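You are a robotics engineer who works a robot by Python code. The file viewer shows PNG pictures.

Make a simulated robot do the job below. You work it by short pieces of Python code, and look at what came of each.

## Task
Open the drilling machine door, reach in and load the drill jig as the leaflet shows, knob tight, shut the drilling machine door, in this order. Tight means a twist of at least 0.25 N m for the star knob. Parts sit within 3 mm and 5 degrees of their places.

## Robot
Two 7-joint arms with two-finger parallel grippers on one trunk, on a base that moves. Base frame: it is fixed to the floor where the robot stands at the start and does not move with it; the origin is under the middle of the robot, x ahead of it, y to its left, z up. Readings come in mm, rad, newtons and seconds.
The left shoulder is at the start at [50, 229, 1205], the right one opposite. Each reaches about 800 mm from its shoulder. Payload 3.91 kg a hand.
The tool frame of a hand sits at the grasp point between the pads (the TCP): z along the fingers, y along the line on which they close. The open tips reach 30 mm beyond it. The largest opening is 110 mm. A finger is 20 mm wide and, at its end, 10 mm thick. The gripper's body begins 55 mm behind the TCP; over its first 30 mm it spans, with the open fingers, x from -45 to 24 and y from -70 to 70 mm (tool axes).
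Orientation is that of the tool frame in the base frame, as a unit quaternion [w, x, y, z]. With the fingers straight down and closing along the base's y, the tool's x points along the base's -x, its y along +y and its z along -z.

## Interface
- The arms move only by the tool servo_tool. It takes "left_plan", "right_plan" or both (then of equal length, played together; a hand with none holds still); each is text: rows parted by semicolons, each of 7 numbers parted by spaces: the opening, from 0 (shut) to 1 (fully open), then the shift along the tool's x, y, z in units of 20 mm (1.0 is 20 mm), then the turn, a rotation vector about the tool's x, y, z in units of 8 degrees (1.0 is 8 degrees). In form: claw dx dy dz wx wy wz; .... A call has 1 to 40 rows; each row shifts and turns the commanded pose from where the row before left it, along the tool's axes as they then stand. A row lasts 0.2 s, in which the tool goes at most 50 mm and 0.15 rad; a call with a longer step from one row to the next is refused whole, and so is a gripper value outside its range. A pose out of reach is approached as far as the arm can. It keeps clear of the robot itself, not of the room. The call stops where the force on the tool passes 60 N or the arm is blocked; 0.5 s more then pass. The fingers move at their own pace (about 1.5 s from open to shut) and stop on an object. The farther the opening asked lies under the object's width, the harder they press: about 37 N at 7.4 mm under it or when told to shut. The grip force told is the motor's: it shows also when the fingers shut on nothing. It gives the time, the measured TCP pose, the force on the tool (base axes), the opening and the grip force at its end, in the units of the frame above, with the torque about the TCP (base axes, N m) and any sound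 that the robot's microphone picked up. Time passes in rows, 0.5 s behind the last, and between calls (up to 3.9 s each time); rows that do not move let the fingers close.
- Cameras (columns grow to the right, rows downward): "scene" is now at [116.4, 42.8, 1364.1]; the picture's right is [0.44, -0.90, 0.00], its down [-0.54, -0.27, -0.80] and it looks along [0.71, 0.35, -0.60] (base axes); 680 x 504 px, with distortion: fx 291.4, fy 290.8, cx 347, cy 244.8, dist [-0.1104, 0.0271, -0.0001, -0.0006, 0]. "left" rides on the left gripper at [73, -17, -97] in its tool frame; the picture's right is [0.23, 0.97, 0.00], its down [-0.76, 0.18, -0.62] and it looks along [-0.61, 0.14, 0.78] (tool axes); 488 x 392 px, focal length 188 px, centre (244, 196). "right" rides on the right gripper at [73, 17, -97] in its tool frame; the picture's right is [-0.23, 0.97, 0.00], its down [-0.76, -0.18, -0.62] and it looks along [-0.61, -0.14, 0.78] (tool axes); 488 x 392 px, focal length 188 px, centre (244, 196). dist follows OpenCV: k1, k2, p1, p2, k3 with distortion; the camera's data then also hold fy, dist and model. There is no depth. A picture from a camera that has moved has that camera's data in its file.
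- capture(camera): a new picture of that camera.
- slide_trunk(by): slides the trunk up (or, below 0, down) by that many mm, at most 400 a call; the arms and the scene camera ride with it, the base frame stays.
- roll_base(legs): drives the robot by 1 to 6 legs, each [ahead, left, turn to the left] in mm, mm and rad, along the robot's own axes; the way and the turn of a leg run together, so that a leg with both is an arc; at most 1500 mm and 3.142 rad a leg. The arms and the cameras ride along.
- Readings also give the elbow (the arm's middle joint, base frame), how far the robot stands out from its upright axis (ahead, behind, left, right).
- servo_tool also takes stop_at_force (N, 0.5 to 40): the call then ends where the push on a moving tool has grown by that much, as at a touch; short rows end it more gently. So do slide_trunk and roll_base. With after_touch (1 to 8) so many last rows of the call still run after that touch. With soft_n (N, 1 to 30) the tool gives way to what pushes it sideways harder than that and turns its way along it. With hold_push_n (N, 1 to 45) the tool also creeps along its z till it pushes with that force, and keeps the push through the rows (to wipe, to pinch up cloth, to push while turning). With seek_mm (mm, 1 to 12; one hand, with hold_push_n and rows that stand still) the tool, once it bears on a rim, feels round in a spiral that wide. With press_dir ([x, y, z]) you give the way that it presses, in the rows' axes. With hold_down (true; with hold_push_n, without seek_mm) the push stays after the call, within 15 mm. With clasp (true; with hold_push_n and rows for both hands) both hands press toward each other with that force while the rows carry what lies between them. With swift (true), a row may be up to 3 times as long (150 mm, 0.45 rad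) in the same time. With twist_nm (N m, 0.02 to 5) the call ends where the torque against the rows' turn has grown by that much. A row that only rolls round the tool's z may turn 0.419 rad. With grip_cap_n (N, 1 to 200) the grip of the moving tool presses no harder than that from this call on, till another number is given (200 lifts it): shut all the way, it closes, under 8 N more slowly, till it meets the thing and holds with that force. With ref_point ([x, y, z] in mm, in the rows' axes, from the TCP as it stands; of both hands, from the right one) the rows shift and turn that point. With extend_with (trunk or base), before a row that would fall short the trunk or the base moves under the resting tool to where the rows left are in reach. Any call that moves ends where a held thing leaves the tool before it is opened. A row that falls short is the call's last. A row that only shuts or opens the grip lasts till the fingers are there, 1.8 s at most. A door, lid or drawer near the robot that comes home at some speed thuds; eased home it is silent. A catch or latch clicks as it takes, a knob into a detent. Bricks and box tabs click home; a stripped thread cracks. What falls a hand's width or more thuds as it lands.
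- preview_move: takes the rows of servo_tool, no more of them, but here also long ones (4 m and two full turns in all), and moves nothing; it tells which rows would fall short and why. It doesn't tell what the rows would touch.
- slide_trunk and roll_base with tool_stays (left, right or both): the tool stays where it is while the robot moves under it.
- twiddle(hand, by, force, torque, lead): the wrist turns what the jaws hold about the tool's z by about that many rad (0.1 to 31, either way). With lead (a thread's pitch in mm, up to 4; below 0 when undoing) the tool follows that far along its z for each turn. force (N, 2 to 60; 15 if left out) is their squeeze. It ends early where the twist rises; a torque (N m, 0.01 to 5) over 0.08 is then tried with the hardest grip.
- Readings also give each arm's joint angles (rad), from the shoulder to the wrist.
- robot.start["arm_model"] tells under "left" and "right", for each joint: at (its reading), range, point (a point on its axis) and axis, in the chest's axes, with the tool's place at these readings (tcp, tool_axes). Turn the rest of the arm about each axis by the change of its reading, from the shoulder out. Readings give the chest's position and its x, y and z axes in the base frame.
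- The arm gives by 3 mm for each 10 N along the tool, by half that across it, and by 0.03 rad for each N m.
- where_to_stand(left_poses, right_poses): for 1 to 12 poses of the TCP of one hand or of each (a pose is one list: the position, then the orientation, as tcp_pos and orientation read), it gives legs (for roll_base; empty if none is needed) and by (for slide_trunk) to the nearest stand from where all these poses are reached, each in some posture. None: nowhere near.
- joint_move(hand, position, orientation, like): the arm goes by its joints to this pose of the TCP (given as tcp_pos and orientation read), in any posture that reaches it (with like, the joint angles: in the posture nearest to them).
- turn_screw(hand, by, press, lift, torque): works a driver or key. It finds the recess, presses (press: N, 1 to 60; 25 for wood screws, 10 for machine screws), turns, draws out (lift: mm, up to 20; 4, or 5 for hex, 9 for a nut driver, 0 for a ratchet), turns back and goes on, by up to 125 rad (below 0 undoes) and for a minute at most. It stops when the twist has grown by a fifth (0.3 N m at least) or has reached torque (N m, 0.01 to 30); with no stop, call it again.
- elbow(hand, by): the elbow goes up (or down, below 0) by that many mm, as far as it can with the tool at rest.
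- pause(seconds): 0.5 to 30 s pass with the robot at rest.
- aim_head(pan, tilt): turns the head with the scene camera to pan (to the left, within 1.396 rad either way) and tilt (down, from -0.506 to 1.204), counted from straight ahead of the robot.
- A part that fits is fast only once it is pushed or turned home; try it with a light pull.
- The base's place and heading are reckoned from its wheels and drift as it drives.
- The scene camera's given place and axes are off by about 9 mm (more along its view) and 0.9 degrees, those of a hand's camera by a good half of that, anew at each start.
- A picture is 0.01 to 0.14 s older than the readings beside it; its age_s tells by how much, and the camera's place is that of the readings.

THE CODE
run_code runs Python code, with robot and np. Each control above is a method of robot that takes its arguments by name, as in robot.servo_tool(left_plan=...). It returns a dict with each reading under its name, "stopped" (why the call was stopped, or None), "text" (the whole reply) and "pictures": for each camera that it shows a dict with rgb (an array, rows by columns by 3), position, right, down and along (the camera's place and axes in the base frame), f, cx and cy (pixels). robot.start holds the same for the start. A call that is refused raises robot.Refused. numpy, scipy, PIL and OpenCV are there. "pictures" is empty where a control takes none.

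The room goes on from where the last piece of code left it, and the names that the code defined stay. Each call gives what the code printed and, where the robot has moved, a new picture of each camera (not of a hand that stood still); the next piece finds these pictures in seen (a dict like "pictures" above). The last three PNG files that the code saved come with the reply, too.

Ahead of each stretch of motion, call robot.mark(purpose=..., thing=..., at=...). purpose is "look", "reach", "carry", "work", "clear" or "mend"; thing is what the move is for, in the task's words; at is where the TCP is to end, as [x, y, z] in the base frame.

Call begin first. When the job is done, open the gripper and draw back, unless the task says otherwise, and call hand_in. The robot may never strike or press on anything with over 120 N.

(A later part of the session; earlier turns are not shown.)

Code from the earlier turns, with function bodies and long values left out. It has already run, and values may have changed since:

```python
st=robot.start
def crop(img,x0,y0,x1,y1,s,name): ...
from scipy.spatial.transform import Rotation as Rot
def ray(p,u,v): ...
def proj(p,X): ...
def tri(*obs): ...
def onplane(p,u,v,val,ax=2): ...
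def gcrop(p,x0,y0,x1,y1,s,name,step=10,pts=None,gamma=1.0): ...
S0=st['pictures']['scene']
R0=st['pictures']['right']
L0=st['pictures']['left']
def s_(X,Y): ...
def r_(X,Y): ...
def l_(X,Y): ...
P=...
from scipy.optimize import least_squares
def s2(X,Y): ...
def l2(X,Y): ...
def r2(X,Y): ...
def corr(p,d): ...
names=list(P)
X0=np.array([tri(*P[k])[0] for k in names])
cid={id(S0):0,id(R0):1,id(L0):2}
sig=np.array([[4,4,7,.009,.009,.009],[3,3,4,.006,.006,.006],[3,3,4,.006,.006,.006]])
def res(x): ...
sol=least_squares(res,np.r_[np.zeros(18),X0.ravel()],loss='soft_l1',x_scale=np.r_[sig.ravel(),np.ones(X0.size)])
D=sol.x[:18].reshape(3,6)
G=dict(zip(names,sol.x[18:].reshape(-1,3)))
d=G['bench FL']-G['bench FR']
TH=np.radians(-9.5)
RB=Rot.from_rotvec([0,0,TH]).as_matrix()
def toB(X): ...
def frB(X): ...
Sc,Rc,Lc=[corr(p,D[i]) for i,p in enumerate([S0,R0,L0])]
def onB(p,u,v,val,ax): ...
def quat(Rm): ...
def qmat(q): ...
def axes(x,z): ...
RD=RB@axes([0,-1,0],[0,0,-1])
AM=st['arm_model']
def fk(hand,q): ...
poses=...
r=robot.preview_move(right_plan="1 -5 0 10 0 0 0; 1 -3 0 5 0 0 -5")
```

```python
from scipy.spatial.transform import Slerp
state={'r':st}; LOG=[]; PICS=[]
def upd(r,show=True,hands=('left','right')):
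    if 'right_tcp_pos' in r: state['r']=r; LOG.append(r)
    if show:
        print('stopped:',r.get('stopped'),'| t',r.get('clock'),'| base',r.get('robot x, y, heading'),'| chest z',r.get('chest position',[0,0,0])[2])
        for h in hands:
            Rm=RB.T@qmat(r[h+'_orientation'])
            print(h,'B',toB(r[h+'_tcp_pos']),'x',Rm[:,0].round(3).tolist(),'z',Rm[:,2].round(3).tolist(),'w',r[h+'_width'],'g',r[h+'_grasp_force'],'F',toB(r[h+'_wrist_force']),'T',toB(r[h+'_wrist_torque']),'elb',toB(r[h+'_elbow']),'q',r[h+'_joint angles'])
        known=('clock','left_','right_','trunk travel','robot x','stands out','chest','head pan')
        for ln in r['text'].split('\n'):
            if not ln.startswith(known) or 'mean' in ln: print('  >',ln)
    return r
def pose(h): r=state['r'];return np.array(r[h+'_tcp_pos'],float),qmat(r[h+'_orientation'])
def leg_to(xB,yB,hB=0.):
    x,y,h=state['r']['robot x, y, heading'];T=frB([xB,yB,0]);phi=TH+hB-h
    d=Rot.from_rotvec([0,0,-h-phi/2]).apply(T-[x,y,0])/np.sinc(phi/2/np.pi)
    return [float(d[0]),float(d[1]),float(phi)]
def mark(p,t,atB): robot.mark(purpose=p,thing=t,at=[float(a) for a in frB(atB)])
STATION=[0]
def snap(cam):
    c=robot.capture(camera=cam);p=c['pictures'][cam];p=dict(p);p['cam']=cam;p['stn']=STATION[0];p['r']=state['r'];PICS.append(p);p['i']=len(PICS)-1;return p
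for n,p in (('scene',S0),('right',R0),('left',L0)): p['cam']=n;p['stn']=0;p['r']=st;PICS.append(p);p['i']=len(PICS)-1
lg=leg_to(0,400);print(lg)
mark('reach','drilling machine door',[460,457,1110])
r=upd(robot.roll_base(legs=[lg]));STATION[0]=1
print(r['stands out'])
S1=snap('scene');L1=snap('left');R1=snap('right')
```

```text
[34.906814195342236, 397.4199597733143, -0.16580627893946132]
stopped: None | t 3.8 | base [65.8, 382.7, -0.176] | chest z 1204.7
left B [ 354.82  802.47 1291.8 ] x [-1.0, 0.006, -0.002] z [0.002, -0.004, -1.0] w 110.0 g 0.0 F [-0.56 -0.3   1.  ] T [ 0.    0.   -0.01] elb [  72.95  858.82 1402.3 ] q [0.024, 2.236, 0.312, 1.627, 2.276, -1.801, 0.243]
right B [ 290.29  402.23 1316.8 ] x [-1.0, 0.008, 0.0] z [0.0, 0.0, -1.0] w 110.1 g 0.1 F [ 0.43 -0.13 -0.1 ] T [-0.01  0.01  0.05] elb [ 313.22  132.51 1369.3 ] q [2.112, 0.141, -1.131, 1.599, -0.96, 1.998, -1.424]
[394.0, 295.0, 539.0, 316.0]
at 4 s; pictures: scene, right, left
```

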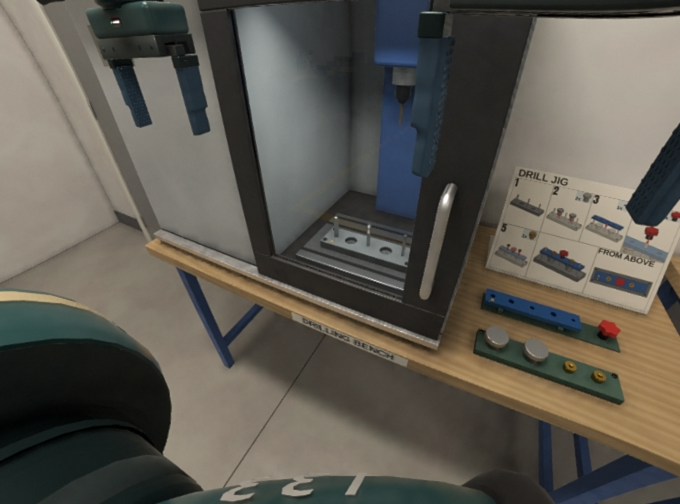

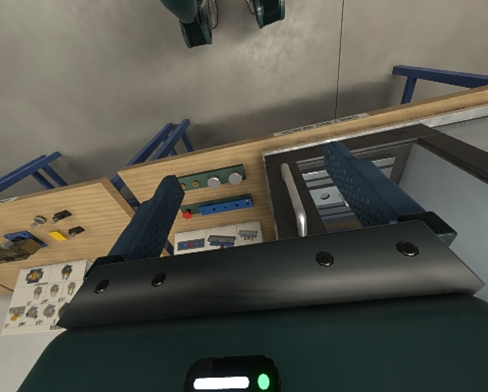

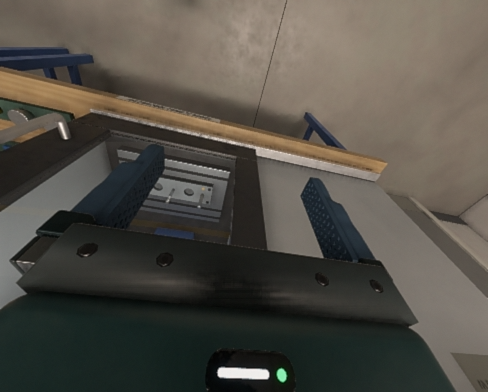

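```python
def snapavg(cam,n=4):
    p=snap(cam);acc=p['rgb'].astype(float)
    for i in range(n-1): acc+=robot.capture(camera=cam)['pictures'][cam]['rgb']
    p['rgb']=np.clip(acc/n+.5,0,255).astype(np.uint8);return p
a=robot.capture(camera='scene');print(a.get('clock'),np.abs(a['pictures']['scene']['rgb'].astype(int)-S1['rgb']).mean())
S1=snapavg('scene',6)
gcrop(S1,280,160,480,380,6,'a.png',gamma=.8)
gcrop(S1,465,160,665,410,6,'b.png',gamma=.8)
gcrop(S1,140,0,540,400,3,'c.png',step=20,gamma=.7)
```

```text
None 0.8221716464363523
at 4 s; pictures: a.png, b.png, c.png
```

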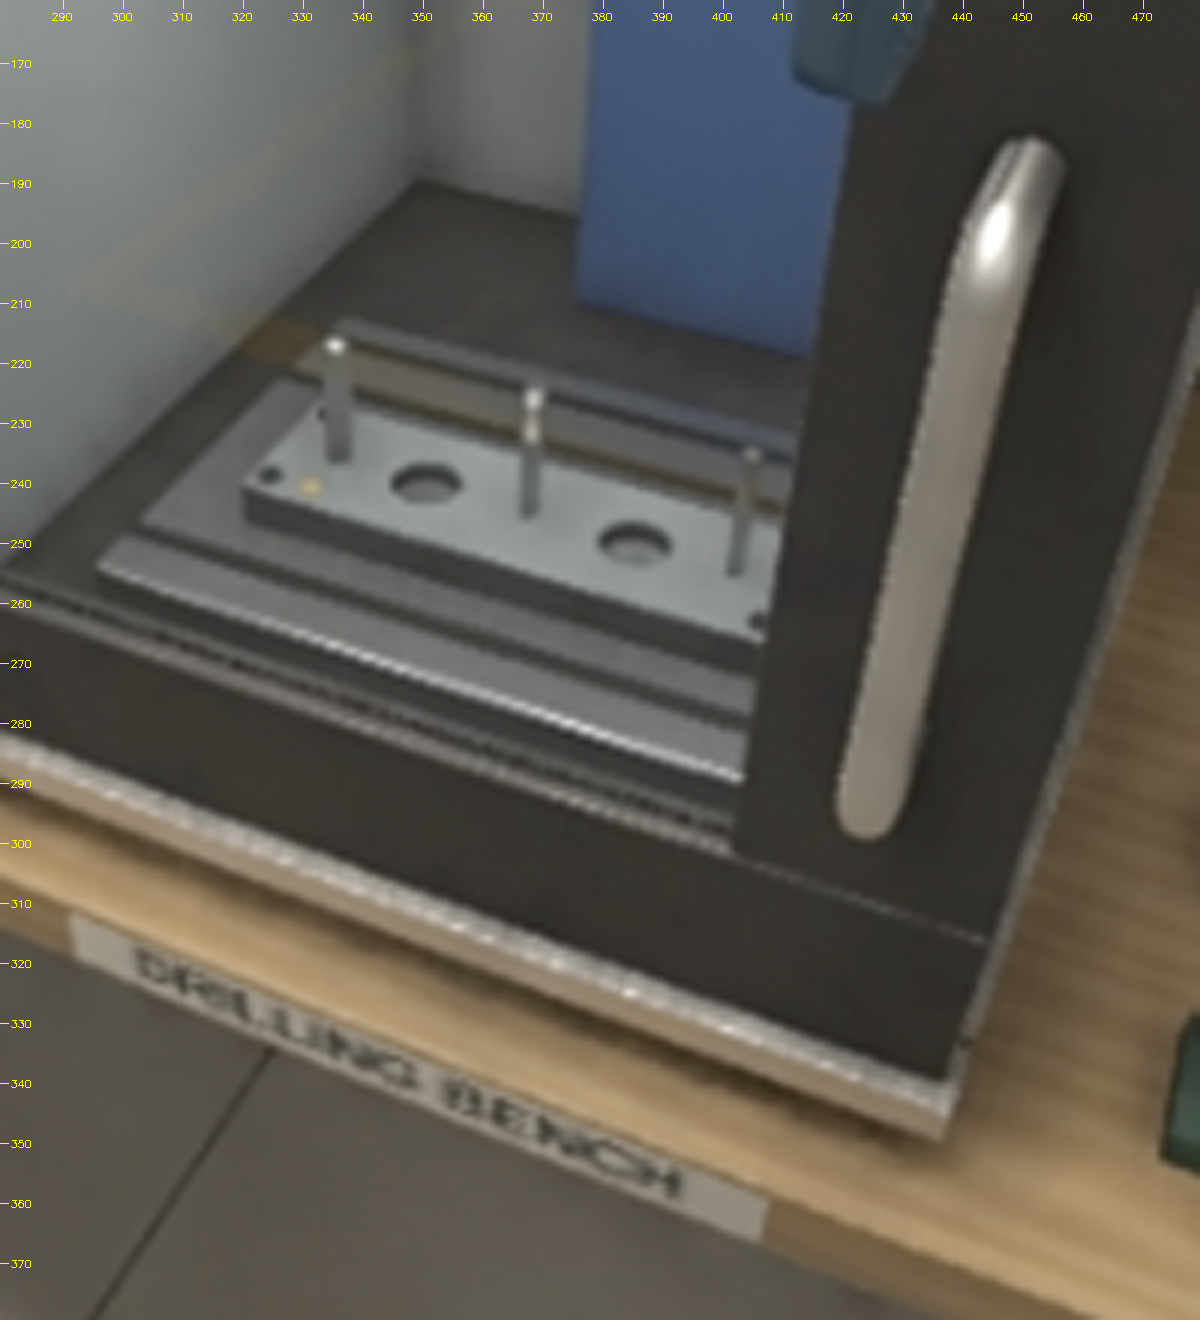

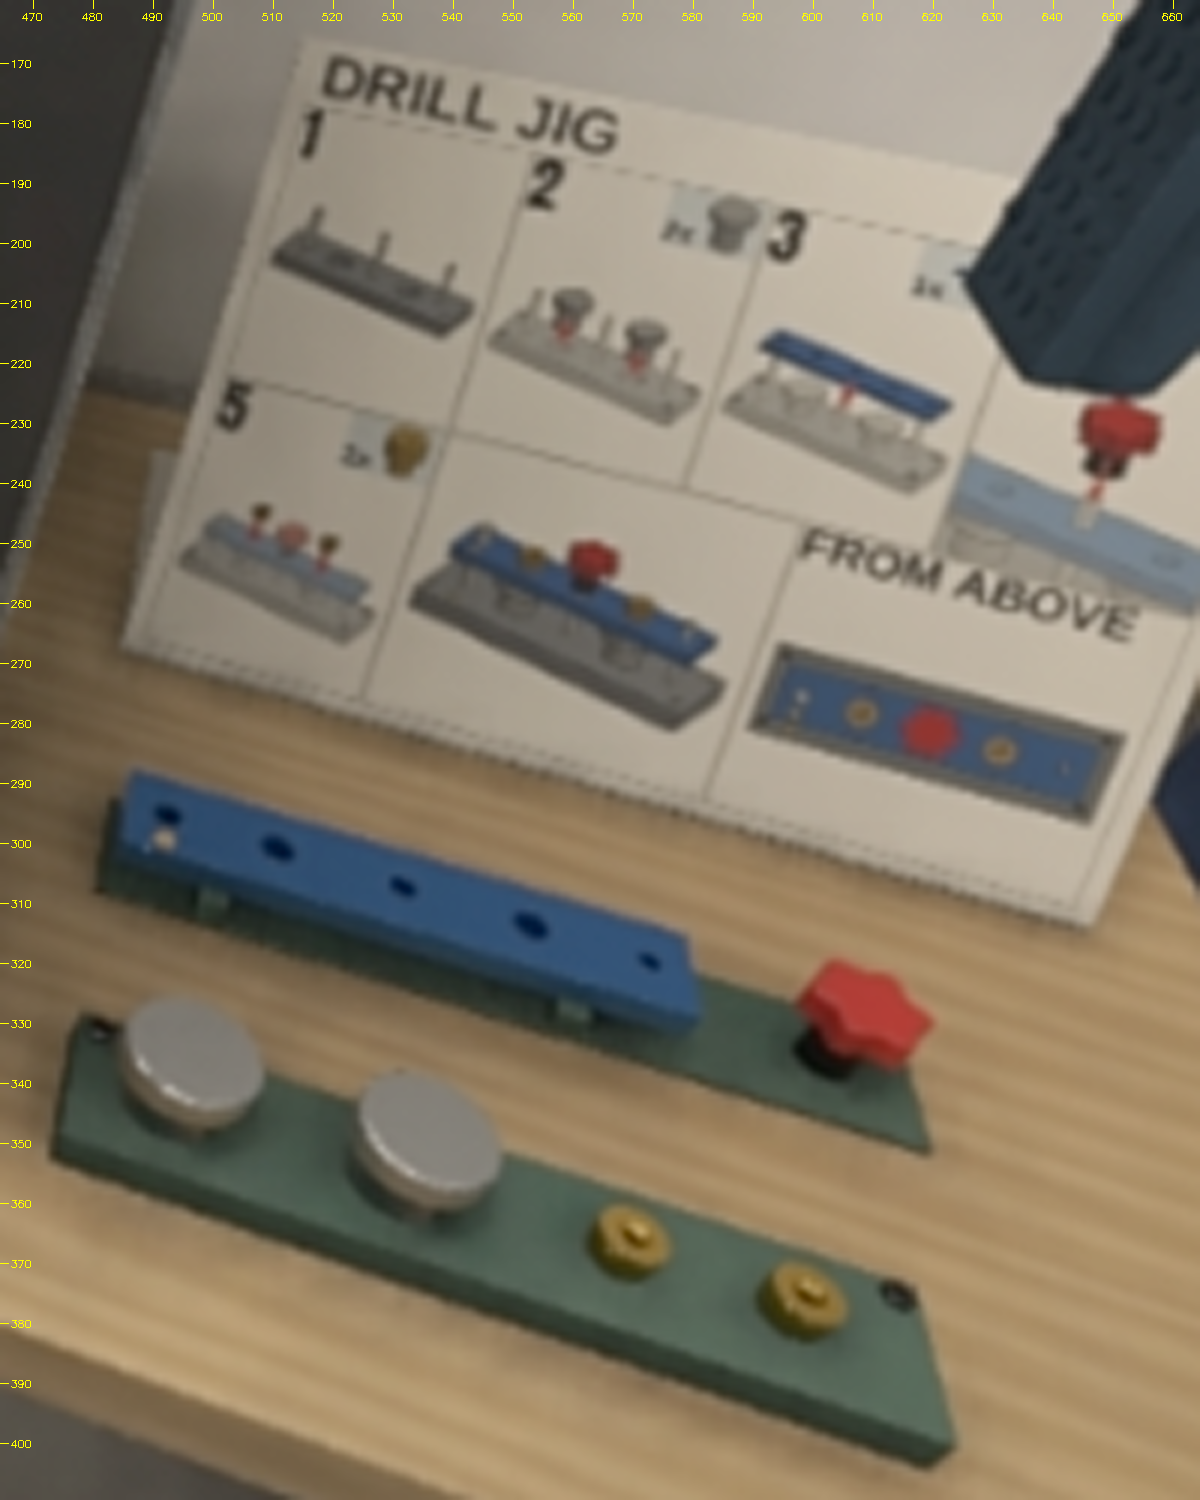

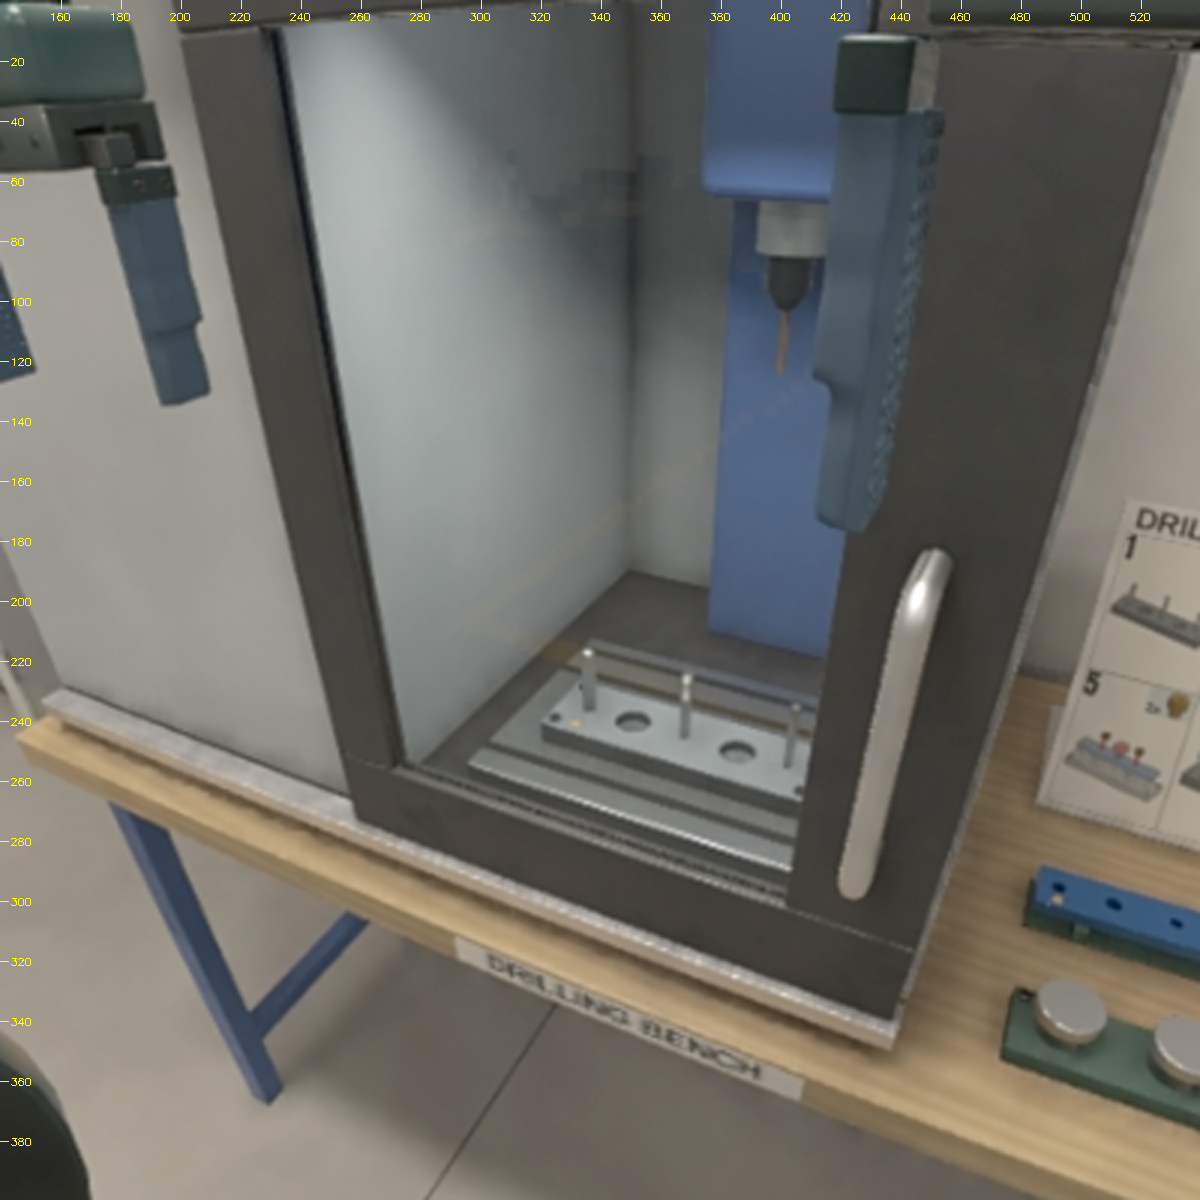

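```python
gcrop(R1,160,110,360,260,7,'a.png',gamma=.8)
gcrop(L1,0,90,270,250,5,'b.png',gamma=.7)
gcrop(L1,240,90,440,250,5,'c.png',gamma=.7)
```

```text
at 4 s; pictures: a.png, b.png, c.png
```

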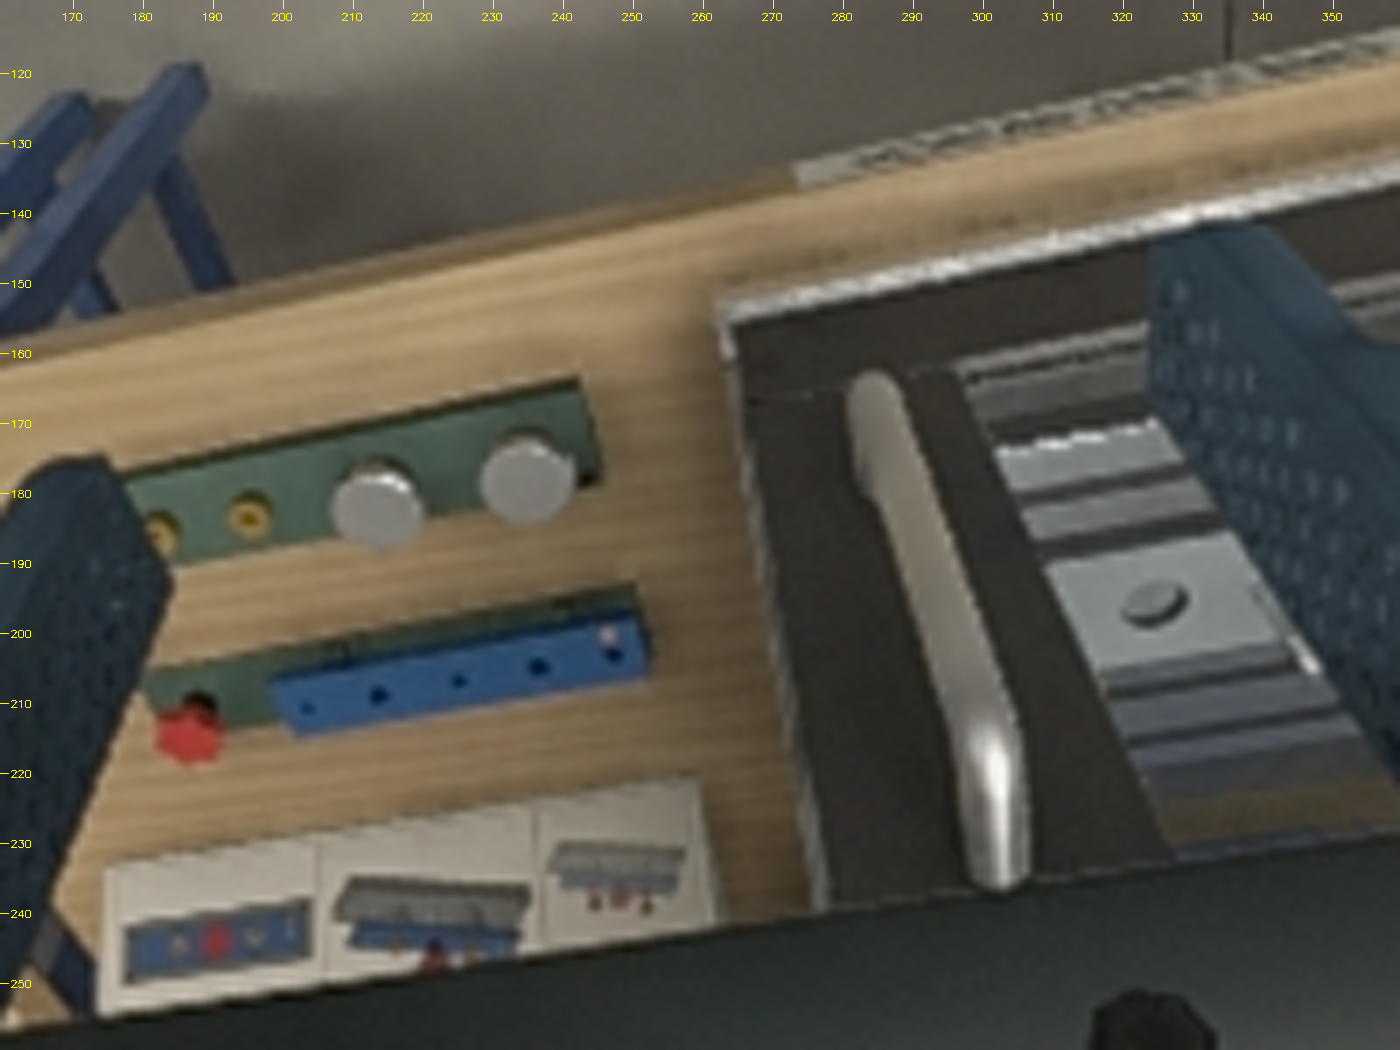

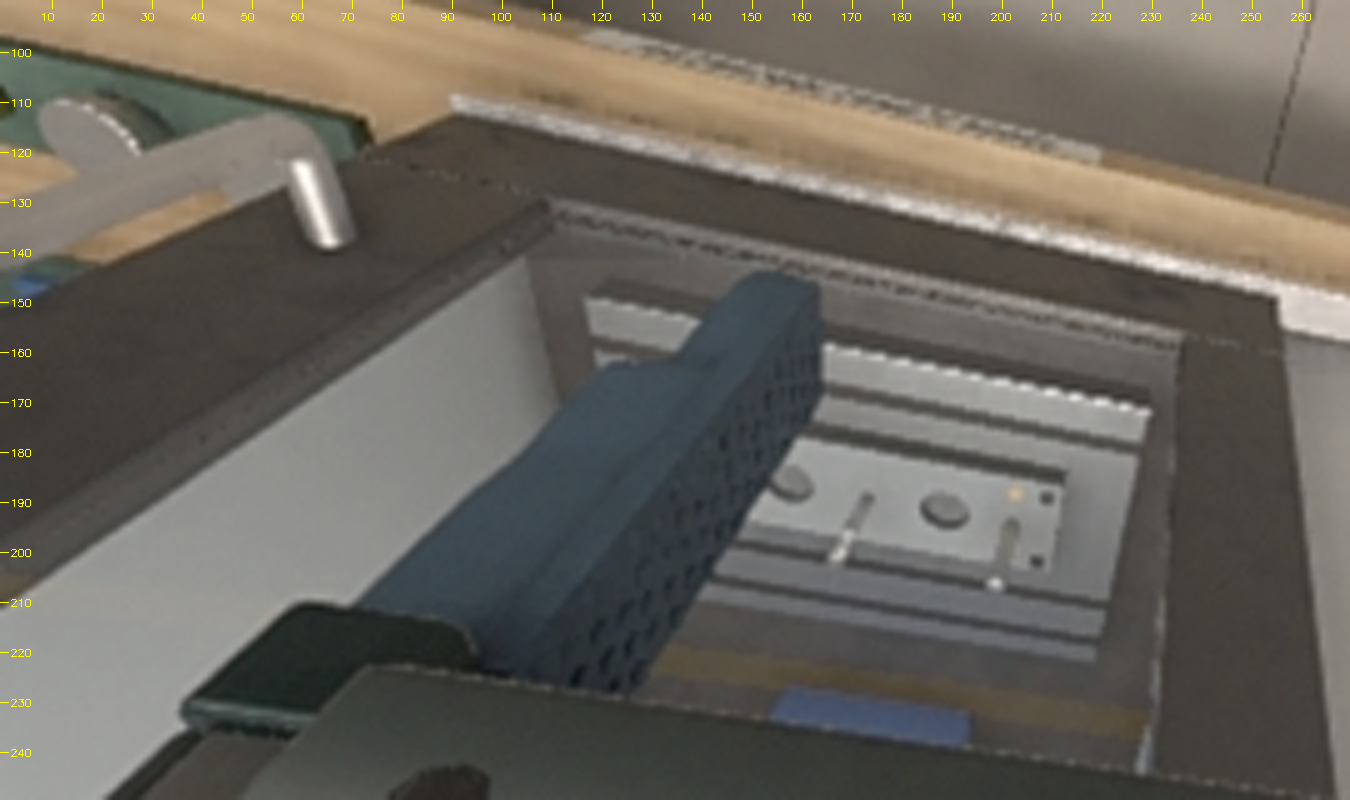

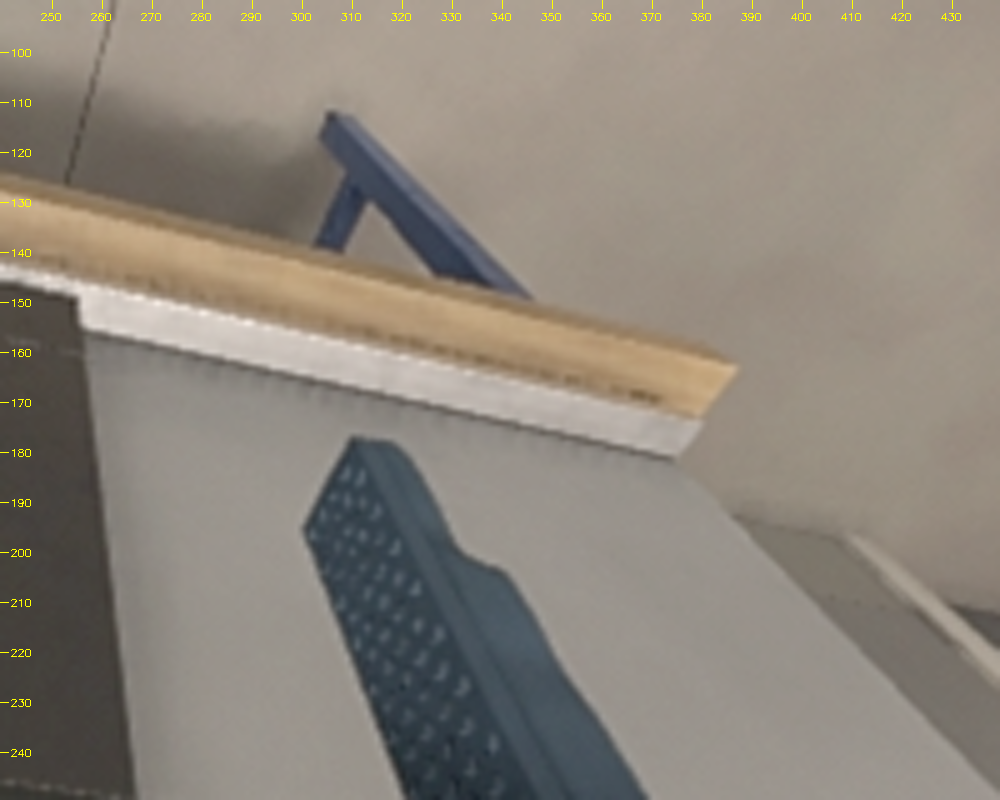

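```python
OBS={}
def add(p,x0,y0,s,d,sg=.4):
    for k,(X,Y) in d.items(): OBS.setdefault(k,{})[p['i']]=(x0+X/s-.5,y0+Y/s-.5,sg)
for k,v in P.items():
    for p,u,w in v: OBS.setdefault(k,{})[p['i']]=(u,w,.4)
add(L0,50,100,5,{'holeR':(917,597),'holeL':(1037,632)})
add(S0,130,0,4,{'winBR':(668,966),'doorBL':(352,877),'doorBR':(783,1104)},.6)
add(S1,280,160,6,{'jig dot':(311,486),'jig screw':(270,474),'jig pinL top':(336,343),'holeL':(426,482),'holeR':(635,544),'label L top':(70,911),'label R top':(768,1205),'winBR':(731,853),'doorBR':(948,1080),'rail end':(948,1108),'stud top':(535,393)})
add(S1,280,160,6,{'handle top door':(1033,166)},1.)
add(S1,465,160,6,{'bushR':(806,1291),'bushL':(633,1233),'blankR':(430,1128),'blankL':(194,1051),'knob':(868,1002),'plate hR':(650,962),'plate hL':(168,815),'plate mid':(403,887),'plate dot':(164,839),'tray2 corner':(932,1154),'leaf BL':(122,645),'tray screw':(898,1295)})
add(S1,140,0,3,{'bench FL':(16,738),'leg foot':(268,1104),'doorBL':(357,817)},.6)
add(R1,160,110,7,{'bushL':(250,518),'blankR':(378,511),'blankL':(527,482),'knob':(189,738),'plate hR':(308,708),'plate hL':(613,654),'plate mid':(459,681),'plate dot':(608,637),'leaf BL':(698,778),'label R top':(798,188),'holeR':(1154,604),'rail end':(718,305),'doorBR':(733,323)})
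add(R1,160,110,7,{'handle top door':(999,866)},1.)
add(L1,0,90,5,{'jig dot':(1016,495),'jig screw':(1047,498),'jig pinL top':(995,586),'holeL':(944,510),'holeR':(790,484),'label L top':(1101,165),'label R top':(580,41),'winBR':(545,198),'doorBL':(1278,297),'stud top':(836,560)})
add(L1,0,90,5,{'handle bot door':(329,233)},1.)
add(L1,240,90,5,{'bench FL':(738,369),'leg foot':(331,111)},.6)
CI={'scene':0,'right':1,'left':2}
EQ=[('bench FL','bench FR',2,1),('label R top','label L top',2,1),('label R top','label L top',0,2),('bushR','bushL',2,.3),('plate hR','plate hL',2,.3),('plate hR','plate mid',2,.3),('blankR','blankL',2,.3),('plate dot','plate hL',2,.5),('holeL','holeR',2,.3),('holeL','jig dot',2,.6),('handle top door','handle bot door',0,1),('handle top door','handle bot door',1,1),('doorBL','doorBR',2,1)]
EXTRA=[lambda g:[g['leg foot'][2]/5]]
BA={'D':D.copy(),'S':np.zeros((1,3)),'G':{}}
def stT(s,k):
    # odometry-B -> world-B for station k: turn about the robot, then shift
    c=STC[k];Rm=Rot.from_rotvec([0,0,s[2]]).as_matrix();return Rm,c-Rm@c+np.array([s[0],s[1],0])
def wcam(p,Dm=None,Sm=None):
    Dm=BA['D'] if Dm is None else Dm;Sm=BA['S'] if Sm is None else Sm
    q=corr(p,Dm[CI[p['cam']]]);k=p['stn'];Rm,t=stT(Sm[min(k,len(Sm)-1)],min(k,len(Sm)-1))
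    q['position']=Rm@toB(q['position'])+t
    for a in('right','down','along'): q[a]=Rm@toB(q[a])
    return q
STC={}
def ba(verbose=True):
    for p in PICS:
        if p['stn'] not in STC: STC[p['stn']]=toB(list(p['r']['robot x, y, heading'][:2])+[0])
    ns=max(STC)+1
    S=np.array([BA['S'][min(i,len(BA['S'])-1)] for i in range(ns)])
    nm=[k for k in OBS if len(OBS[k])>=2]
    X=np.array([BA['G'][k] if k in BA['G'] else tri(*[(wcam(PICS[i],BA['D'],S),u,v) for i,(u,v,_) in OBS[k].items()])[0] for k in nm])
    by={}
    for j,k in enumerate(nm):
        for i,o in OBS[k].items(): by.setdefault(i,[]).append((j,*o))
    by={i:np.array(v) for i,v in by.items()}
    def un(x): return x[:18].reshape(3,6),np.r_[np.zeros(3),x[18:15+3*ns]].reshape(-1,3),x[15+3*ns:].reshape(-1,3)
    def f(x):
        Dm,Sm,X=un(x);r=[(Dm/sig).ravel(),(np.diff(Sm,axis=0)/[4,4,.006]).ravel()]
        for i,o in by.items(): r.append(((proj(wcam(PICS[i],Dm,Sm),X[o[:,0].astype(int)])-o[:,1:3])/o[:,3:4]).ravel())
        g=dict(zip(nm,X))
        r.append([(g[a][c]-g[b][c])/s for a,b,c,s in EQ if a in g and b in g])
        for e in EXTRA: r.append(e(g))
        return np.concatenate(r)
    x0=np.r_[BA['D'].ravel(),S[1:].ravel(),X.ravel()]
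    so=least_squares(f,x0,loss='soft_l1',x_scale=np.r_[sig.ravel(),np.tile([4,4,.006],ns-1),np.ones(X.size)*3],max_nfev=40)
    Dm,Sm,X=un(so.x);BA.update(D=Dm,S=Sm,G=dict(zip(nm,X)))
    try: BA['sd']=dict(zip(nm,np.sqrt(np.diag(np.linalg.inv(so.jac.T@so.jac)))[15+3*ns:].reshape(-1,3)))
    except Exception: BA['sd']={}
    if verbose:
        print('cost',round(so.cost,1),'n',len(so.fun));print(np.c_[Dm[:,:3],np.degrees(Dm[:,3:])]);print(np.c_[Sm[:,:2],np.degrees(Sm[:,2])][-3:])
        for k in nm:
            for i,(u,v,s) in OBS[k].items():
                e=proj(wcam(PICS[i]),BA['G'][k])[0]-[u,v]
                if np.linalg.norm(e)>3*s: print('  outlier',k,i,e)
def w2o(X,k=None):
    k=min(STATION[0] if k is None else k,len(BA['S'])-1);Rm,t=stT(BA['S'][k],k);return (np.asarray(X,float)-t)@Rm
def o2w(X,k=None):
    k=min(STATION[0] if k is None else k,len(BA['S'])-1);Rm,t=stT(BA['S'][k],k);return np.asarray(X,float)@Rm.T+t
def show(*ks):
    for k in ks or BA['G']: print(f'{k:16s}',BA['G'][k],'odo',w2o(BA['G'][k]),'sd',BA['sd'].get(k))
ba();show()
```

```text
cost 47.6 n 279
[[ 0.18  4.82 -2.66 -0.26  0.14  0.08]
 [-0.46  1.96  2.78  0.05 -0.26 -0.3 ]
 [ 2.13  0.17 -1.49  0.08  0.15  0.04]]
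[[ 0.    0.    0.  ]
 [ 0.53 -0.33  0.43]]
bushR            [569.6   92.43 834.4 ] odo [566.85  88.52 834.4 ] sd [4.07 2.94 4.52]
bushL            [569.65 146.93 834.39] odo [567.3  143.01 834.39] sd [4.04 2.9  4.52]
blankR           [569.11 221.44 853.61] odo [567.32 217.53 853.61] sd [4.01 2.9  4.38]
blankL           [569.66 300.61 853.57] odo [568.47 296.69 853.57] sd [4.04 3.03 4.38]
knob             [707.21  52.49 843.42] odo [704.15  47.55 843.42] sd [4.8  3.3  4.82]
plate hR         [707.8  126.37 832.66] odo [705.29 121.42 832.66] sd [4.61 3.19 4.54]
plate hL         [707.76 315.   832.66] odo [706.67 310.05 832.66] sd [4.64 3.31 4.54]
plate mid        [707.72 220.87 832.65] odo [705.92 215.92 832.65] sd [4.62 3.2  4.55]
plate dot        [693.77 315.08 832.63] odo [692.68 310.23 832.63] sd [4.56 3.29 4.55]
rail end         [504.13 411.53 840.33] odo [503.76 408.1  840.33] sd [3.98 3.19 4.56]
handle top       [ 460.34  453.67 1184.01] odo [ 460.29  450.57 1184.01] sd [4.98 5.75 4.03]
handle top door  [ 506.79  460.13 1185.04] odo [ 506.79  456.68 1185.04] sd [3.62 3.33 3.1 ]
handle bot door  [ 506.97  459.98 1006.58] odo [ 506.97  456.53 1006.58] sd [3.64 3.36 3.65]
jig dot          [661.3  742.81 894.65] odo [663.41 738.19 894.65] sd [4.73 4.82 4.17]
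jig screw        [658.37 762.51 896.78] odo [660.63 757.92 896.78] sd [4.85 4.86 4.37]
jig pinL top     [686.07 742.44 957.31] odo [688.18 737.64 957.31] sd [4.87 4.78 4.12]
tray2 corner     [679.08  17.84 807.49] odo [675.76  13.11 807.49] sd [4.86 3.3  5.11]
bench FL         [ 478.94 1364.26  793.68] odo [ 485.71 1361.    793.68] sd [5.76 9.42 5.73]
leg foot         [ 527.11 1293.76    1.18] odo [ 533.36 1290.13    1.18] sd [7.05 6.45 5.01]
label R top      [471.96 459.56 795.56] odo [471.96 456.37 795.56] sd [3.84 3.36 4.46]
label L top      [472.85 759.14 795.86] odo [475.09 755.93 795.86] sd [4.18 4.7  4.49]
bench FR         [ 476.04 -138.85  793.68] odo [ 471.55 -142.06  793.68] sd [4.53 3.73 5.78]
leaf BL          [846.47 339.68 806.41] odo [845.56 333.69 806.41] sd [5.93 3.73 5.38]
tray screw       [590.11  55.33 824.72] odo [587.08  51.26 824.72] sd [4.29 3.09 4.77]
holeR            [685.42 598.4  894.63] odo [686.45 593.61 894.63] sd [4.74 4.1  4.18]
holeL            [685.84 697.5  894.65] odo [687.62 692.71 894.65] sd [4.81 4.57 4.17]
winBR            [507.79 502.12 925.49] odo [508.11 498.66 925.49] sd [3.89 3.49 4.04]
doorBL           [509.42 879.38 851.05] odo [512.56 875.9  851.05] sd [4.57 5.38 4.72]
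doorBR           [507.25 414.99 851.16] odo [506.91 411.54 851.16] sd [4.15 3.25 4.74]
stud top         [685.41 647.77 958.68] odo [686.81 642.98 958.68] sd [5.17 4.34 4.4 ]
at 4 s; pictures: none, as the robot has not moved
```

```python
def poseB(h): p,Rm=pose(h);return toB(p),RB.T@Rm
def down(yaw_deg):   # fingers down, tool x (camera side) heading yaw in the bench frame
    a=np.radians(yaw_deg);return axes([np.cos(a),np.sin(a),0],[0,0,-1])
def dense(p0,R0_,wps,blend=60):
    Pn=[np.array(p0,float)]+[np.array(w[0],float) for w in wps]
    Rn=[R0_]
    for w in wps: Rn.append(Rn[-1] if len(w)<2 or w[1] is None else w[1])
    n=len(wps);L=[max(np.linalg.norm(Pn[i+1]-Pn[i]),1e-6) for i in range(n)]
    sl=Slerp(np.arange(n+1),Rot.from_matrix(np.array(Rn)))
    bl=[0]+[min(wps[i][2] if len(wps[i])>2 else blend,.5*L[i] if i else .9*L[i],.5*L[i+1] if i<n-2 else .9*L[i+1]) for i in range(n-1)]+[0]
    U=[];Q=[]
    lin=lambda u:Pn[min(int(u),n-1)]+(u-min(int(u),n-1))*(Pn[min(int(u),n-1)+1]-Pn[min(int(u),n-1)])
    for i in range(n):
        a=i+bl[i]/L[i];b=i+1-bl[i+1]/L[i]
        for u in np.linspace(a,b,40): U.append(u);Q.append(lin(u))
        if i<n-1 and bl[i+1]>0:
            c=i+1+bl[i+1]/L[i+1]
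            for t in np.linspace(0,1,30)[1:-1]:
                U.append((1-t)**2*b+2*t*(1-t)*(i+1)+t*t*c);Q.append((1-t)**2*lin(b)+2*t*(1-t)*Pn[i+1]+t*t*lin(c))
    return np.array(U),np.array(Q),sl
def traj(p0,R0_,wps,v=42,w=.125,n=None,blend=60,ramp=2.5):
    U,Q,sl=dense(p0,R0_,wps,blend);Rs=sl(np.clip(U,0,len(wps)))
    ds=np.maximum(np.linalg.norm(np.diff(Q,axis=0),axis=1)/v,(Rs[:-1].inv()*Rs[1:]).magnitude()/w)+1e-9
    s=np.r_[0,np.cumsum(ds)]
    if n is None: n=max(2,int(np.ceil(s[-1]+min(ramp,s[-1]+.5))))
    t=(np.arange(n*20)+.5)/20;ra=min(ramp,n/2);vel=np.minimum(1,np.minimum(t,n-t)/ra);c=np.cumsum(vel)[19::20];c=c/c[-1]*s[-1]
    return [(np.array([np.interp(x,s,Q[:,k]) for k in range(3)]),sl(np.clip(np.interp(x,s,U),0,len(wps))).as_matrix()) for x in c]
def rows(p0,R0_,T,g):
    g=np.broadcast_to(g,len(T));out=[];p,Rm=p0,R0_
    for (q,Rn),gi in zip(T,g):
        d=Rm.T@(q-p)/20;wv=np.degrees(Rot.from_matrix(Rm.T@Rn).as_rotvec())/8
        out.append(' '.join(f'{a:.4f}' for a in [gi,*d,*wv]));p,Rm=q,Rn
    return out
def plan(h,wps,g,**k):
    p,Rm=poseB(h);return rows(p,Rm,traj(p,Rm,wps,**k),g)
J='; '.join
def hold(g,n): return [f'{g:.4f} 0 0 0 0 0 0']*n
def pitch(deg,yaw=0):
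    a=np.radians(deg);return Rot.from_rotvec([0,0,np.radians(yaw)]).as_matrix()@axes([-np.sin(a),0,-np.cos(a)],[np.cos(a),0,-np.sin(a)])
RH=pitch(35);HB=np.array([459,456.5,1100.])
pre=HB-55*RH[:,2]
rp=plan('right',[((560,217.5,965),down(90))],.62)
lp=plan('left',[(pre,RH)],.55,n=len(rp))
print(len(rp),pre)
print(robot.preview_move(right_plan=J(rp),left_plan=J(lp))['text'])
p,Rm=poseB('left')
T=traj(p,Rm,[(pre,RH),(HB,RH,0),(HB+[3,440,0],RH)],n=38)
print(robot.preview_move(right_plan=J(rp+hold(.62,38-len(rp))),left_plan=J(rows(p,Rm,T,.5)))['text'])
```

```text
15 [ 413.95  456.5  1131.55]
left hand would fall short: row 14, 15 (row 14: joint 1, 2 at its end (1 is at the shoulder); short by 16.0 mm and 0.035 rad; another posture of the arm reaches the last pose; with extend_with the robot looks for a place from which the rows are in reach)
left hand would fall short: row 17, 18 (row 17: joint 1, 2 at its end (1 is at the shoulder); short by 18.0 mm and 0.035 rad; another posture of the arm reaches the last pose; with extend_with the robot looks for a place from which the rows are in reach)
at 4 s; pictures: scene
```

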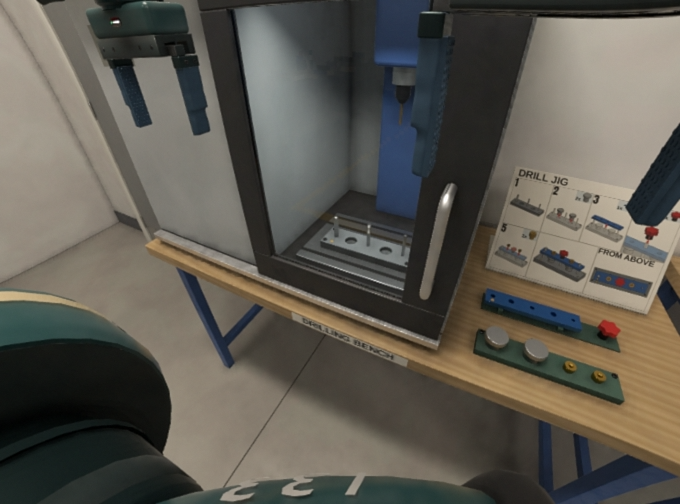

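```python
p,Rm=poseB('left')
for pit,yaw,z in [(35,-20,1100),(45,0,1130),(45,-20,1130),(55,0,1140),(55,-20,1140),(25,-20,1120),(15,-20,1120),(45,-10,1145)]:
    RH=pitch(pit,yaw);HB=np.array([459,456.5,z]);pre=HB-55*RH[:,2]
    T=traj(p,Rm,[(pre,RH),(HB,RH,0),(HB+[3,440,0],RH)],n=38)
    print(pit,yaw,z,robot.preview_move(right_plan=J(rp+hold(.62,38-len(rp))),left_plan=J(rows(p,Rm,T,.5)))['text'][:200])
def chestB(r=None):
    r=r or state['r'];return toB(r['chest position']),RB.T@np.array(r['chest axes']).T
def ik(h,pB,RBm,q0,ch=None,it=60):
    c,C=ch or chestB();pt=C.T@(np.array(pB)-c);Rt=C.T@RBm;q=np.array(q0,float);lo,hi=np.array(AM[h]['range']).T
    def e(q):
        a,b,_=fk(h,q);return np.r_[(pt-a)/300,Rot.from_matrix(Rt@b.T).as_rotvec()]
    for i in range(it):
        e0=e(q)
        if np.linalg.norm(e0)<1e-4: break
        Jm=np.stack([(e0-e(q+1e-5*np.eye(7)[k]))/1e-5 for k in range(7)],1)
        for _ in range(3):
            dq=Jm.T@np.linalg.solve(Jm@Jm.T+1e-3*np.eye(6),e0);bad=((q>=hi-1e-6)&(dq>0))|((q<=lo+1e-6)&(dq<0))
            if not bad.any(): break
            Jm[:,bad]=0
        q=np.clip(q+dq*min(1,.3/max(np.abs(dq).max(),1e-9)),lo,hi)
    pts=fk(h,q)[2]@C.T+c
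    return q,float(np.linalg.norm(e(q))),pts
RH=pitch(45,-10);HB=np.array([459,456.5,1140]);pre=HB-55*RH[:,2]
q=state['r']['left_joint angles']
for i,(a,b) in enumerate(traj(p,Rm,[(pre,RH),(HB,RH,0),(HB+[3,440,0],RH)],n=30)):
    q,er,pts=ik('left',a,b,q)
    if i%2: print(a,q,round(er,3),pts[3])
```

```text
35 -20 1100 every row is in reach
45 0 1130 left hand would fall short: row 17, 18 (row 17: joint 1, 2 at its end (1 is at the shoulder); short by 17.0 mm and 0.017 rad; another posture of the arm reaches the last pose; with extend_with the rob
45 -20 1130 every row is in reach
55 0 1140 left hand would fall short: row 17 (row 17: joint 2 at its end (1 is at the shoulder); short by 23.0 mm and 0.0 rad; another posture of the arm reaches the last pose; with extend_with the robot looks 
55 -20 1140 every row is in reach
25 -20 1120 left hand would fall short: row 14, 15, 16, 17 (row 14: joint 4 at its end (1 is at the shoulder); short by 11.0 mm and 0.035 rad; another posture of the arm reaches the last pose; with extend_with th
15 -20 1120 left hand would fall short: row 13, 14, 15, 16, 17, 18 (row 13: joint 4 at its end (1 is at the shoulder); short by 18.0 mm and 0.07 rad; another posture of the arm reaches the last pose; with extend_
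45 -10 1145 every row is in reach
[ 359.35  779.14 1284.04] [ 0.03  2.23  0.33  1.71  2.28 -1.72  0.31] 0.0 [  68.14  859.91 1400.35]
[ 370.39  722.28 1265.11] [ 0.03  2.25  0.39  1.89  2.28 -1.51  0.45] 0.0 [  68.08  856.33 1404.67]
[ 381.72  663.96 1245.7 ] [-0.01  2.3   0.46  2.05  2.24 -1.27  0.61] 0.0 [  75.56  843.73 1418.07]
[ 393.05  605.65 1226.29] [-0.07  2.42  0.52  2.17  2.16 -1.02  0.8 ] 0.0 [  89.81  817.21 1441.11]
[ 404.37  547.33 1206.88] [-0.16  2.57  0.61  2.25  1.97 -0.8   1.09] 0.0 [ 114.36  778.19 1464.38]
[ 415.7   489.01 1187.46] [-0.49  2.57  0.95  2.28  1.53 -0.96  1.52] 0.0 [ 192.7   773.52 1435.49]
[ 444.44  459.07 1154.79] [-0.91  2.57  1.22  2.23  1.21 -1.2   1.6 ] 0.0 [ 272.73  770.71 1364.41]
[ 459.28  498.08 1140.  ] [-0.93  2.43  1.15  2.25  1.14 -1.14  1.52] 0.0 [ 258.66  805.39 1345.31]
[ 459.71  560.58 1140.  ] [-0.89  2.2   1.09  2.3   1.15 -1.09  1.33] 0.0 [ 214.17  858.46 1320.75]
[ 460.14  623.08 1140.  ] [-0.84  1.97  1.04  2.31  1.19 -1.06  1.09] 0.0 [ 163.63  897.89 1286.76]
[ 460.56  685.57 1140.  ] [-0.8   1.76  1.01  2.26  1.26 -1.05  0.8 ] 0.0 [ 116.25  920.39 1248.05]
[ 460.99  748.07 1140.  ] [-0.76  1.59  1.01  2.16  1.36 -1.06  0.52] 0.0 [  79.83  928.66 1213.41]
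[ 461.41  810.57 1140.  ] [-0.74  1.48  1.03  2.03  1.45 -1.09  0.25] 0.0 [  56.95  929.52 1189.72]
[ 461.83  871.5  1140.  ] [-0.73  1.43  1.05  1.86  1.55 -1.11  0.02] 0.0 [  46.61  928.72 1178.44]
[ 462.   896.5 1140. ] [-0.72  1.43  1.05  1.78  1.59 -1.12 -0.08] 0.0 [  45.4   928.56 1176.95]
at 4 s; pictures: scene
```

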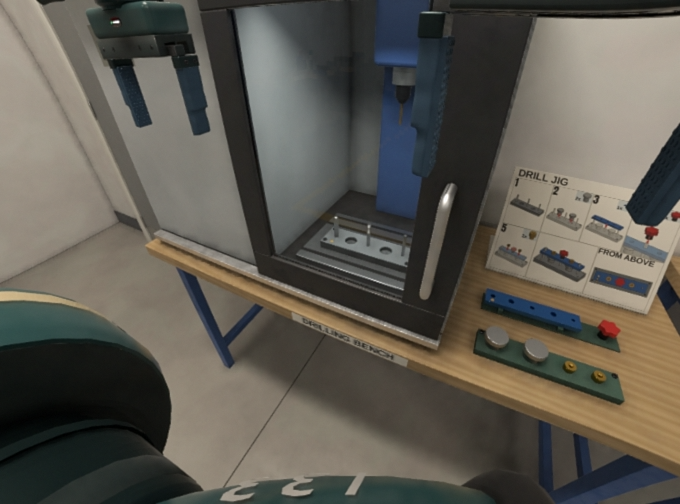

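```python
RH=pitch(35,-20);HB=np.array([459,456.5,1105.])-6*RH[:,2];pre=HB-48*RH[:,2]
p,Rm=poseB('left')
T=traj(p,Rm,[(pre,RH),(HB,RH,0),(HB+[3,450,0],RH)],n=38)
print(robot.preview_move(right_plan=J(rp+hold(.62,38-len(rp))),left_plan=J(rows(p,Rm,T,.5)))['text'][:250])
lp=hold(1,2)+plan('left',[(pre,RH)],np.linspace(1,.45,15).clip(.45),n=15)
rp=plan('right',[((560,217.5,965),down(90))],.62)+hold(.62,2)
t=robot.preview_move(right_plan=J(rp),left_plan=J(lp))['text'];print(t)
if t.startswith('every'):
    mark('reach','drilling machine door handle',pre)
    r=upd(robot.servo_tool(left_plan=J(lp),right_plan=J(rp)))
    L2=snapavg('left');R2=snapavg('right');S2=snapavg('scene')
    print(pre,RH[:,2])
```

```text
every row is in reach
every row is in reach
stopped: None | t 7.7 | base [65.6, 382.3, -0.176] | chest z 1203.9
left B [ 416.21  471.97 1137.1 ] x [-0.541, 0.199, -0.817] z [0.768, -0.28, -0.576] w 49.6 g 0.0 F [ 0.43 -0.74 -0.4 ] T [-0.03 -0.01  0.01] elb [ 239.86  790.83 1380.5 ] q [-0.771, 2.491, 0.97, 2.468, 0.833, -1.004, 1.799]
right B [560.66 215.9  967.1 ] x [-0.0, 1.0, -0.001] z [0.002, -0.001, -1.0] w 68.4 g 0.0 F [-0.02  0.71 -0.4 ] T [0.01 0.   0.01] elb [ 332.97   33.92 1228.  ] q [1.672, 0.475, -1.906, 1.265, -1.395, 1.325, -0.824]
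  > left joints allow a turn about the tool's z of: [4.887, -1.396]
  > right joints allow a turn about the tool's z of: [3.84, -2.094]
[ 417.43  471.63 1135.97] [ 0.77 -0.28 -0.57]
at 8 s; pictures: scene, right, left
```

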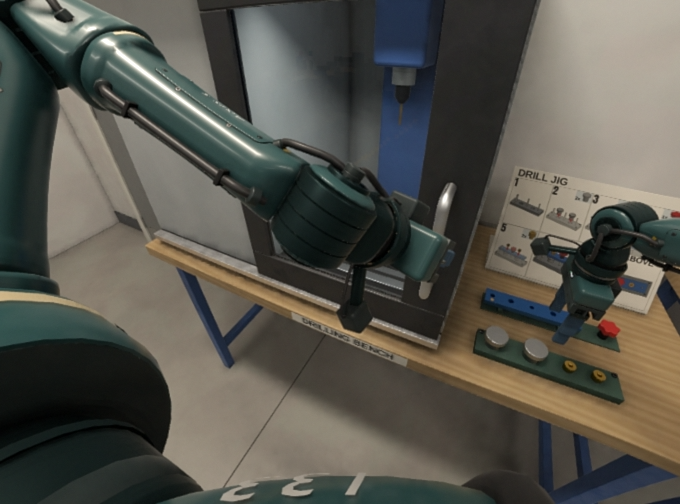

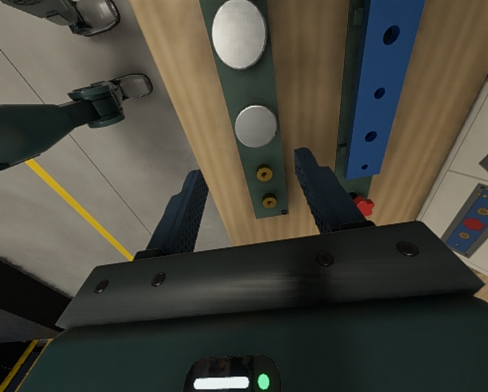

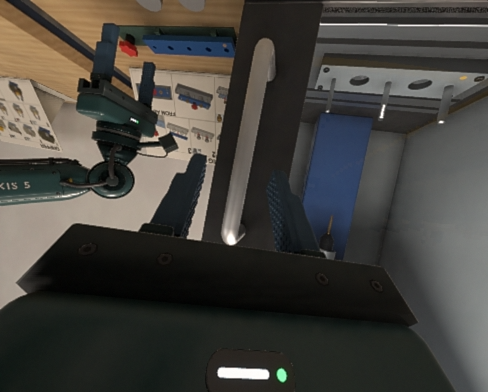

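```python
W=wcam(L2)
pts=proj(W,[o2w([459,456.5,z]) for z in (1007,1040,1070,1105,1140,1170,1185)]+[BA['G'][k] for k in BA['G']])
gcrop(L2,100,0,488,260,4,'a.png',pts=pts[np.abs(pts).max(1)<2000],gamma=.8)
pts=proj(wcam(R2),[BA['G'][k] for k in BA['G']])
gcrop(R2,190,0,430,240,5,'b.png',pts=pts[np.abs(pts).max(1)<2000],gamma=.8)
gcrop(S2,480,170,680,400,5,'c.png',gamma=.7)
```

```text
at 8 s; pictures: a.png, b.png, c.png
```

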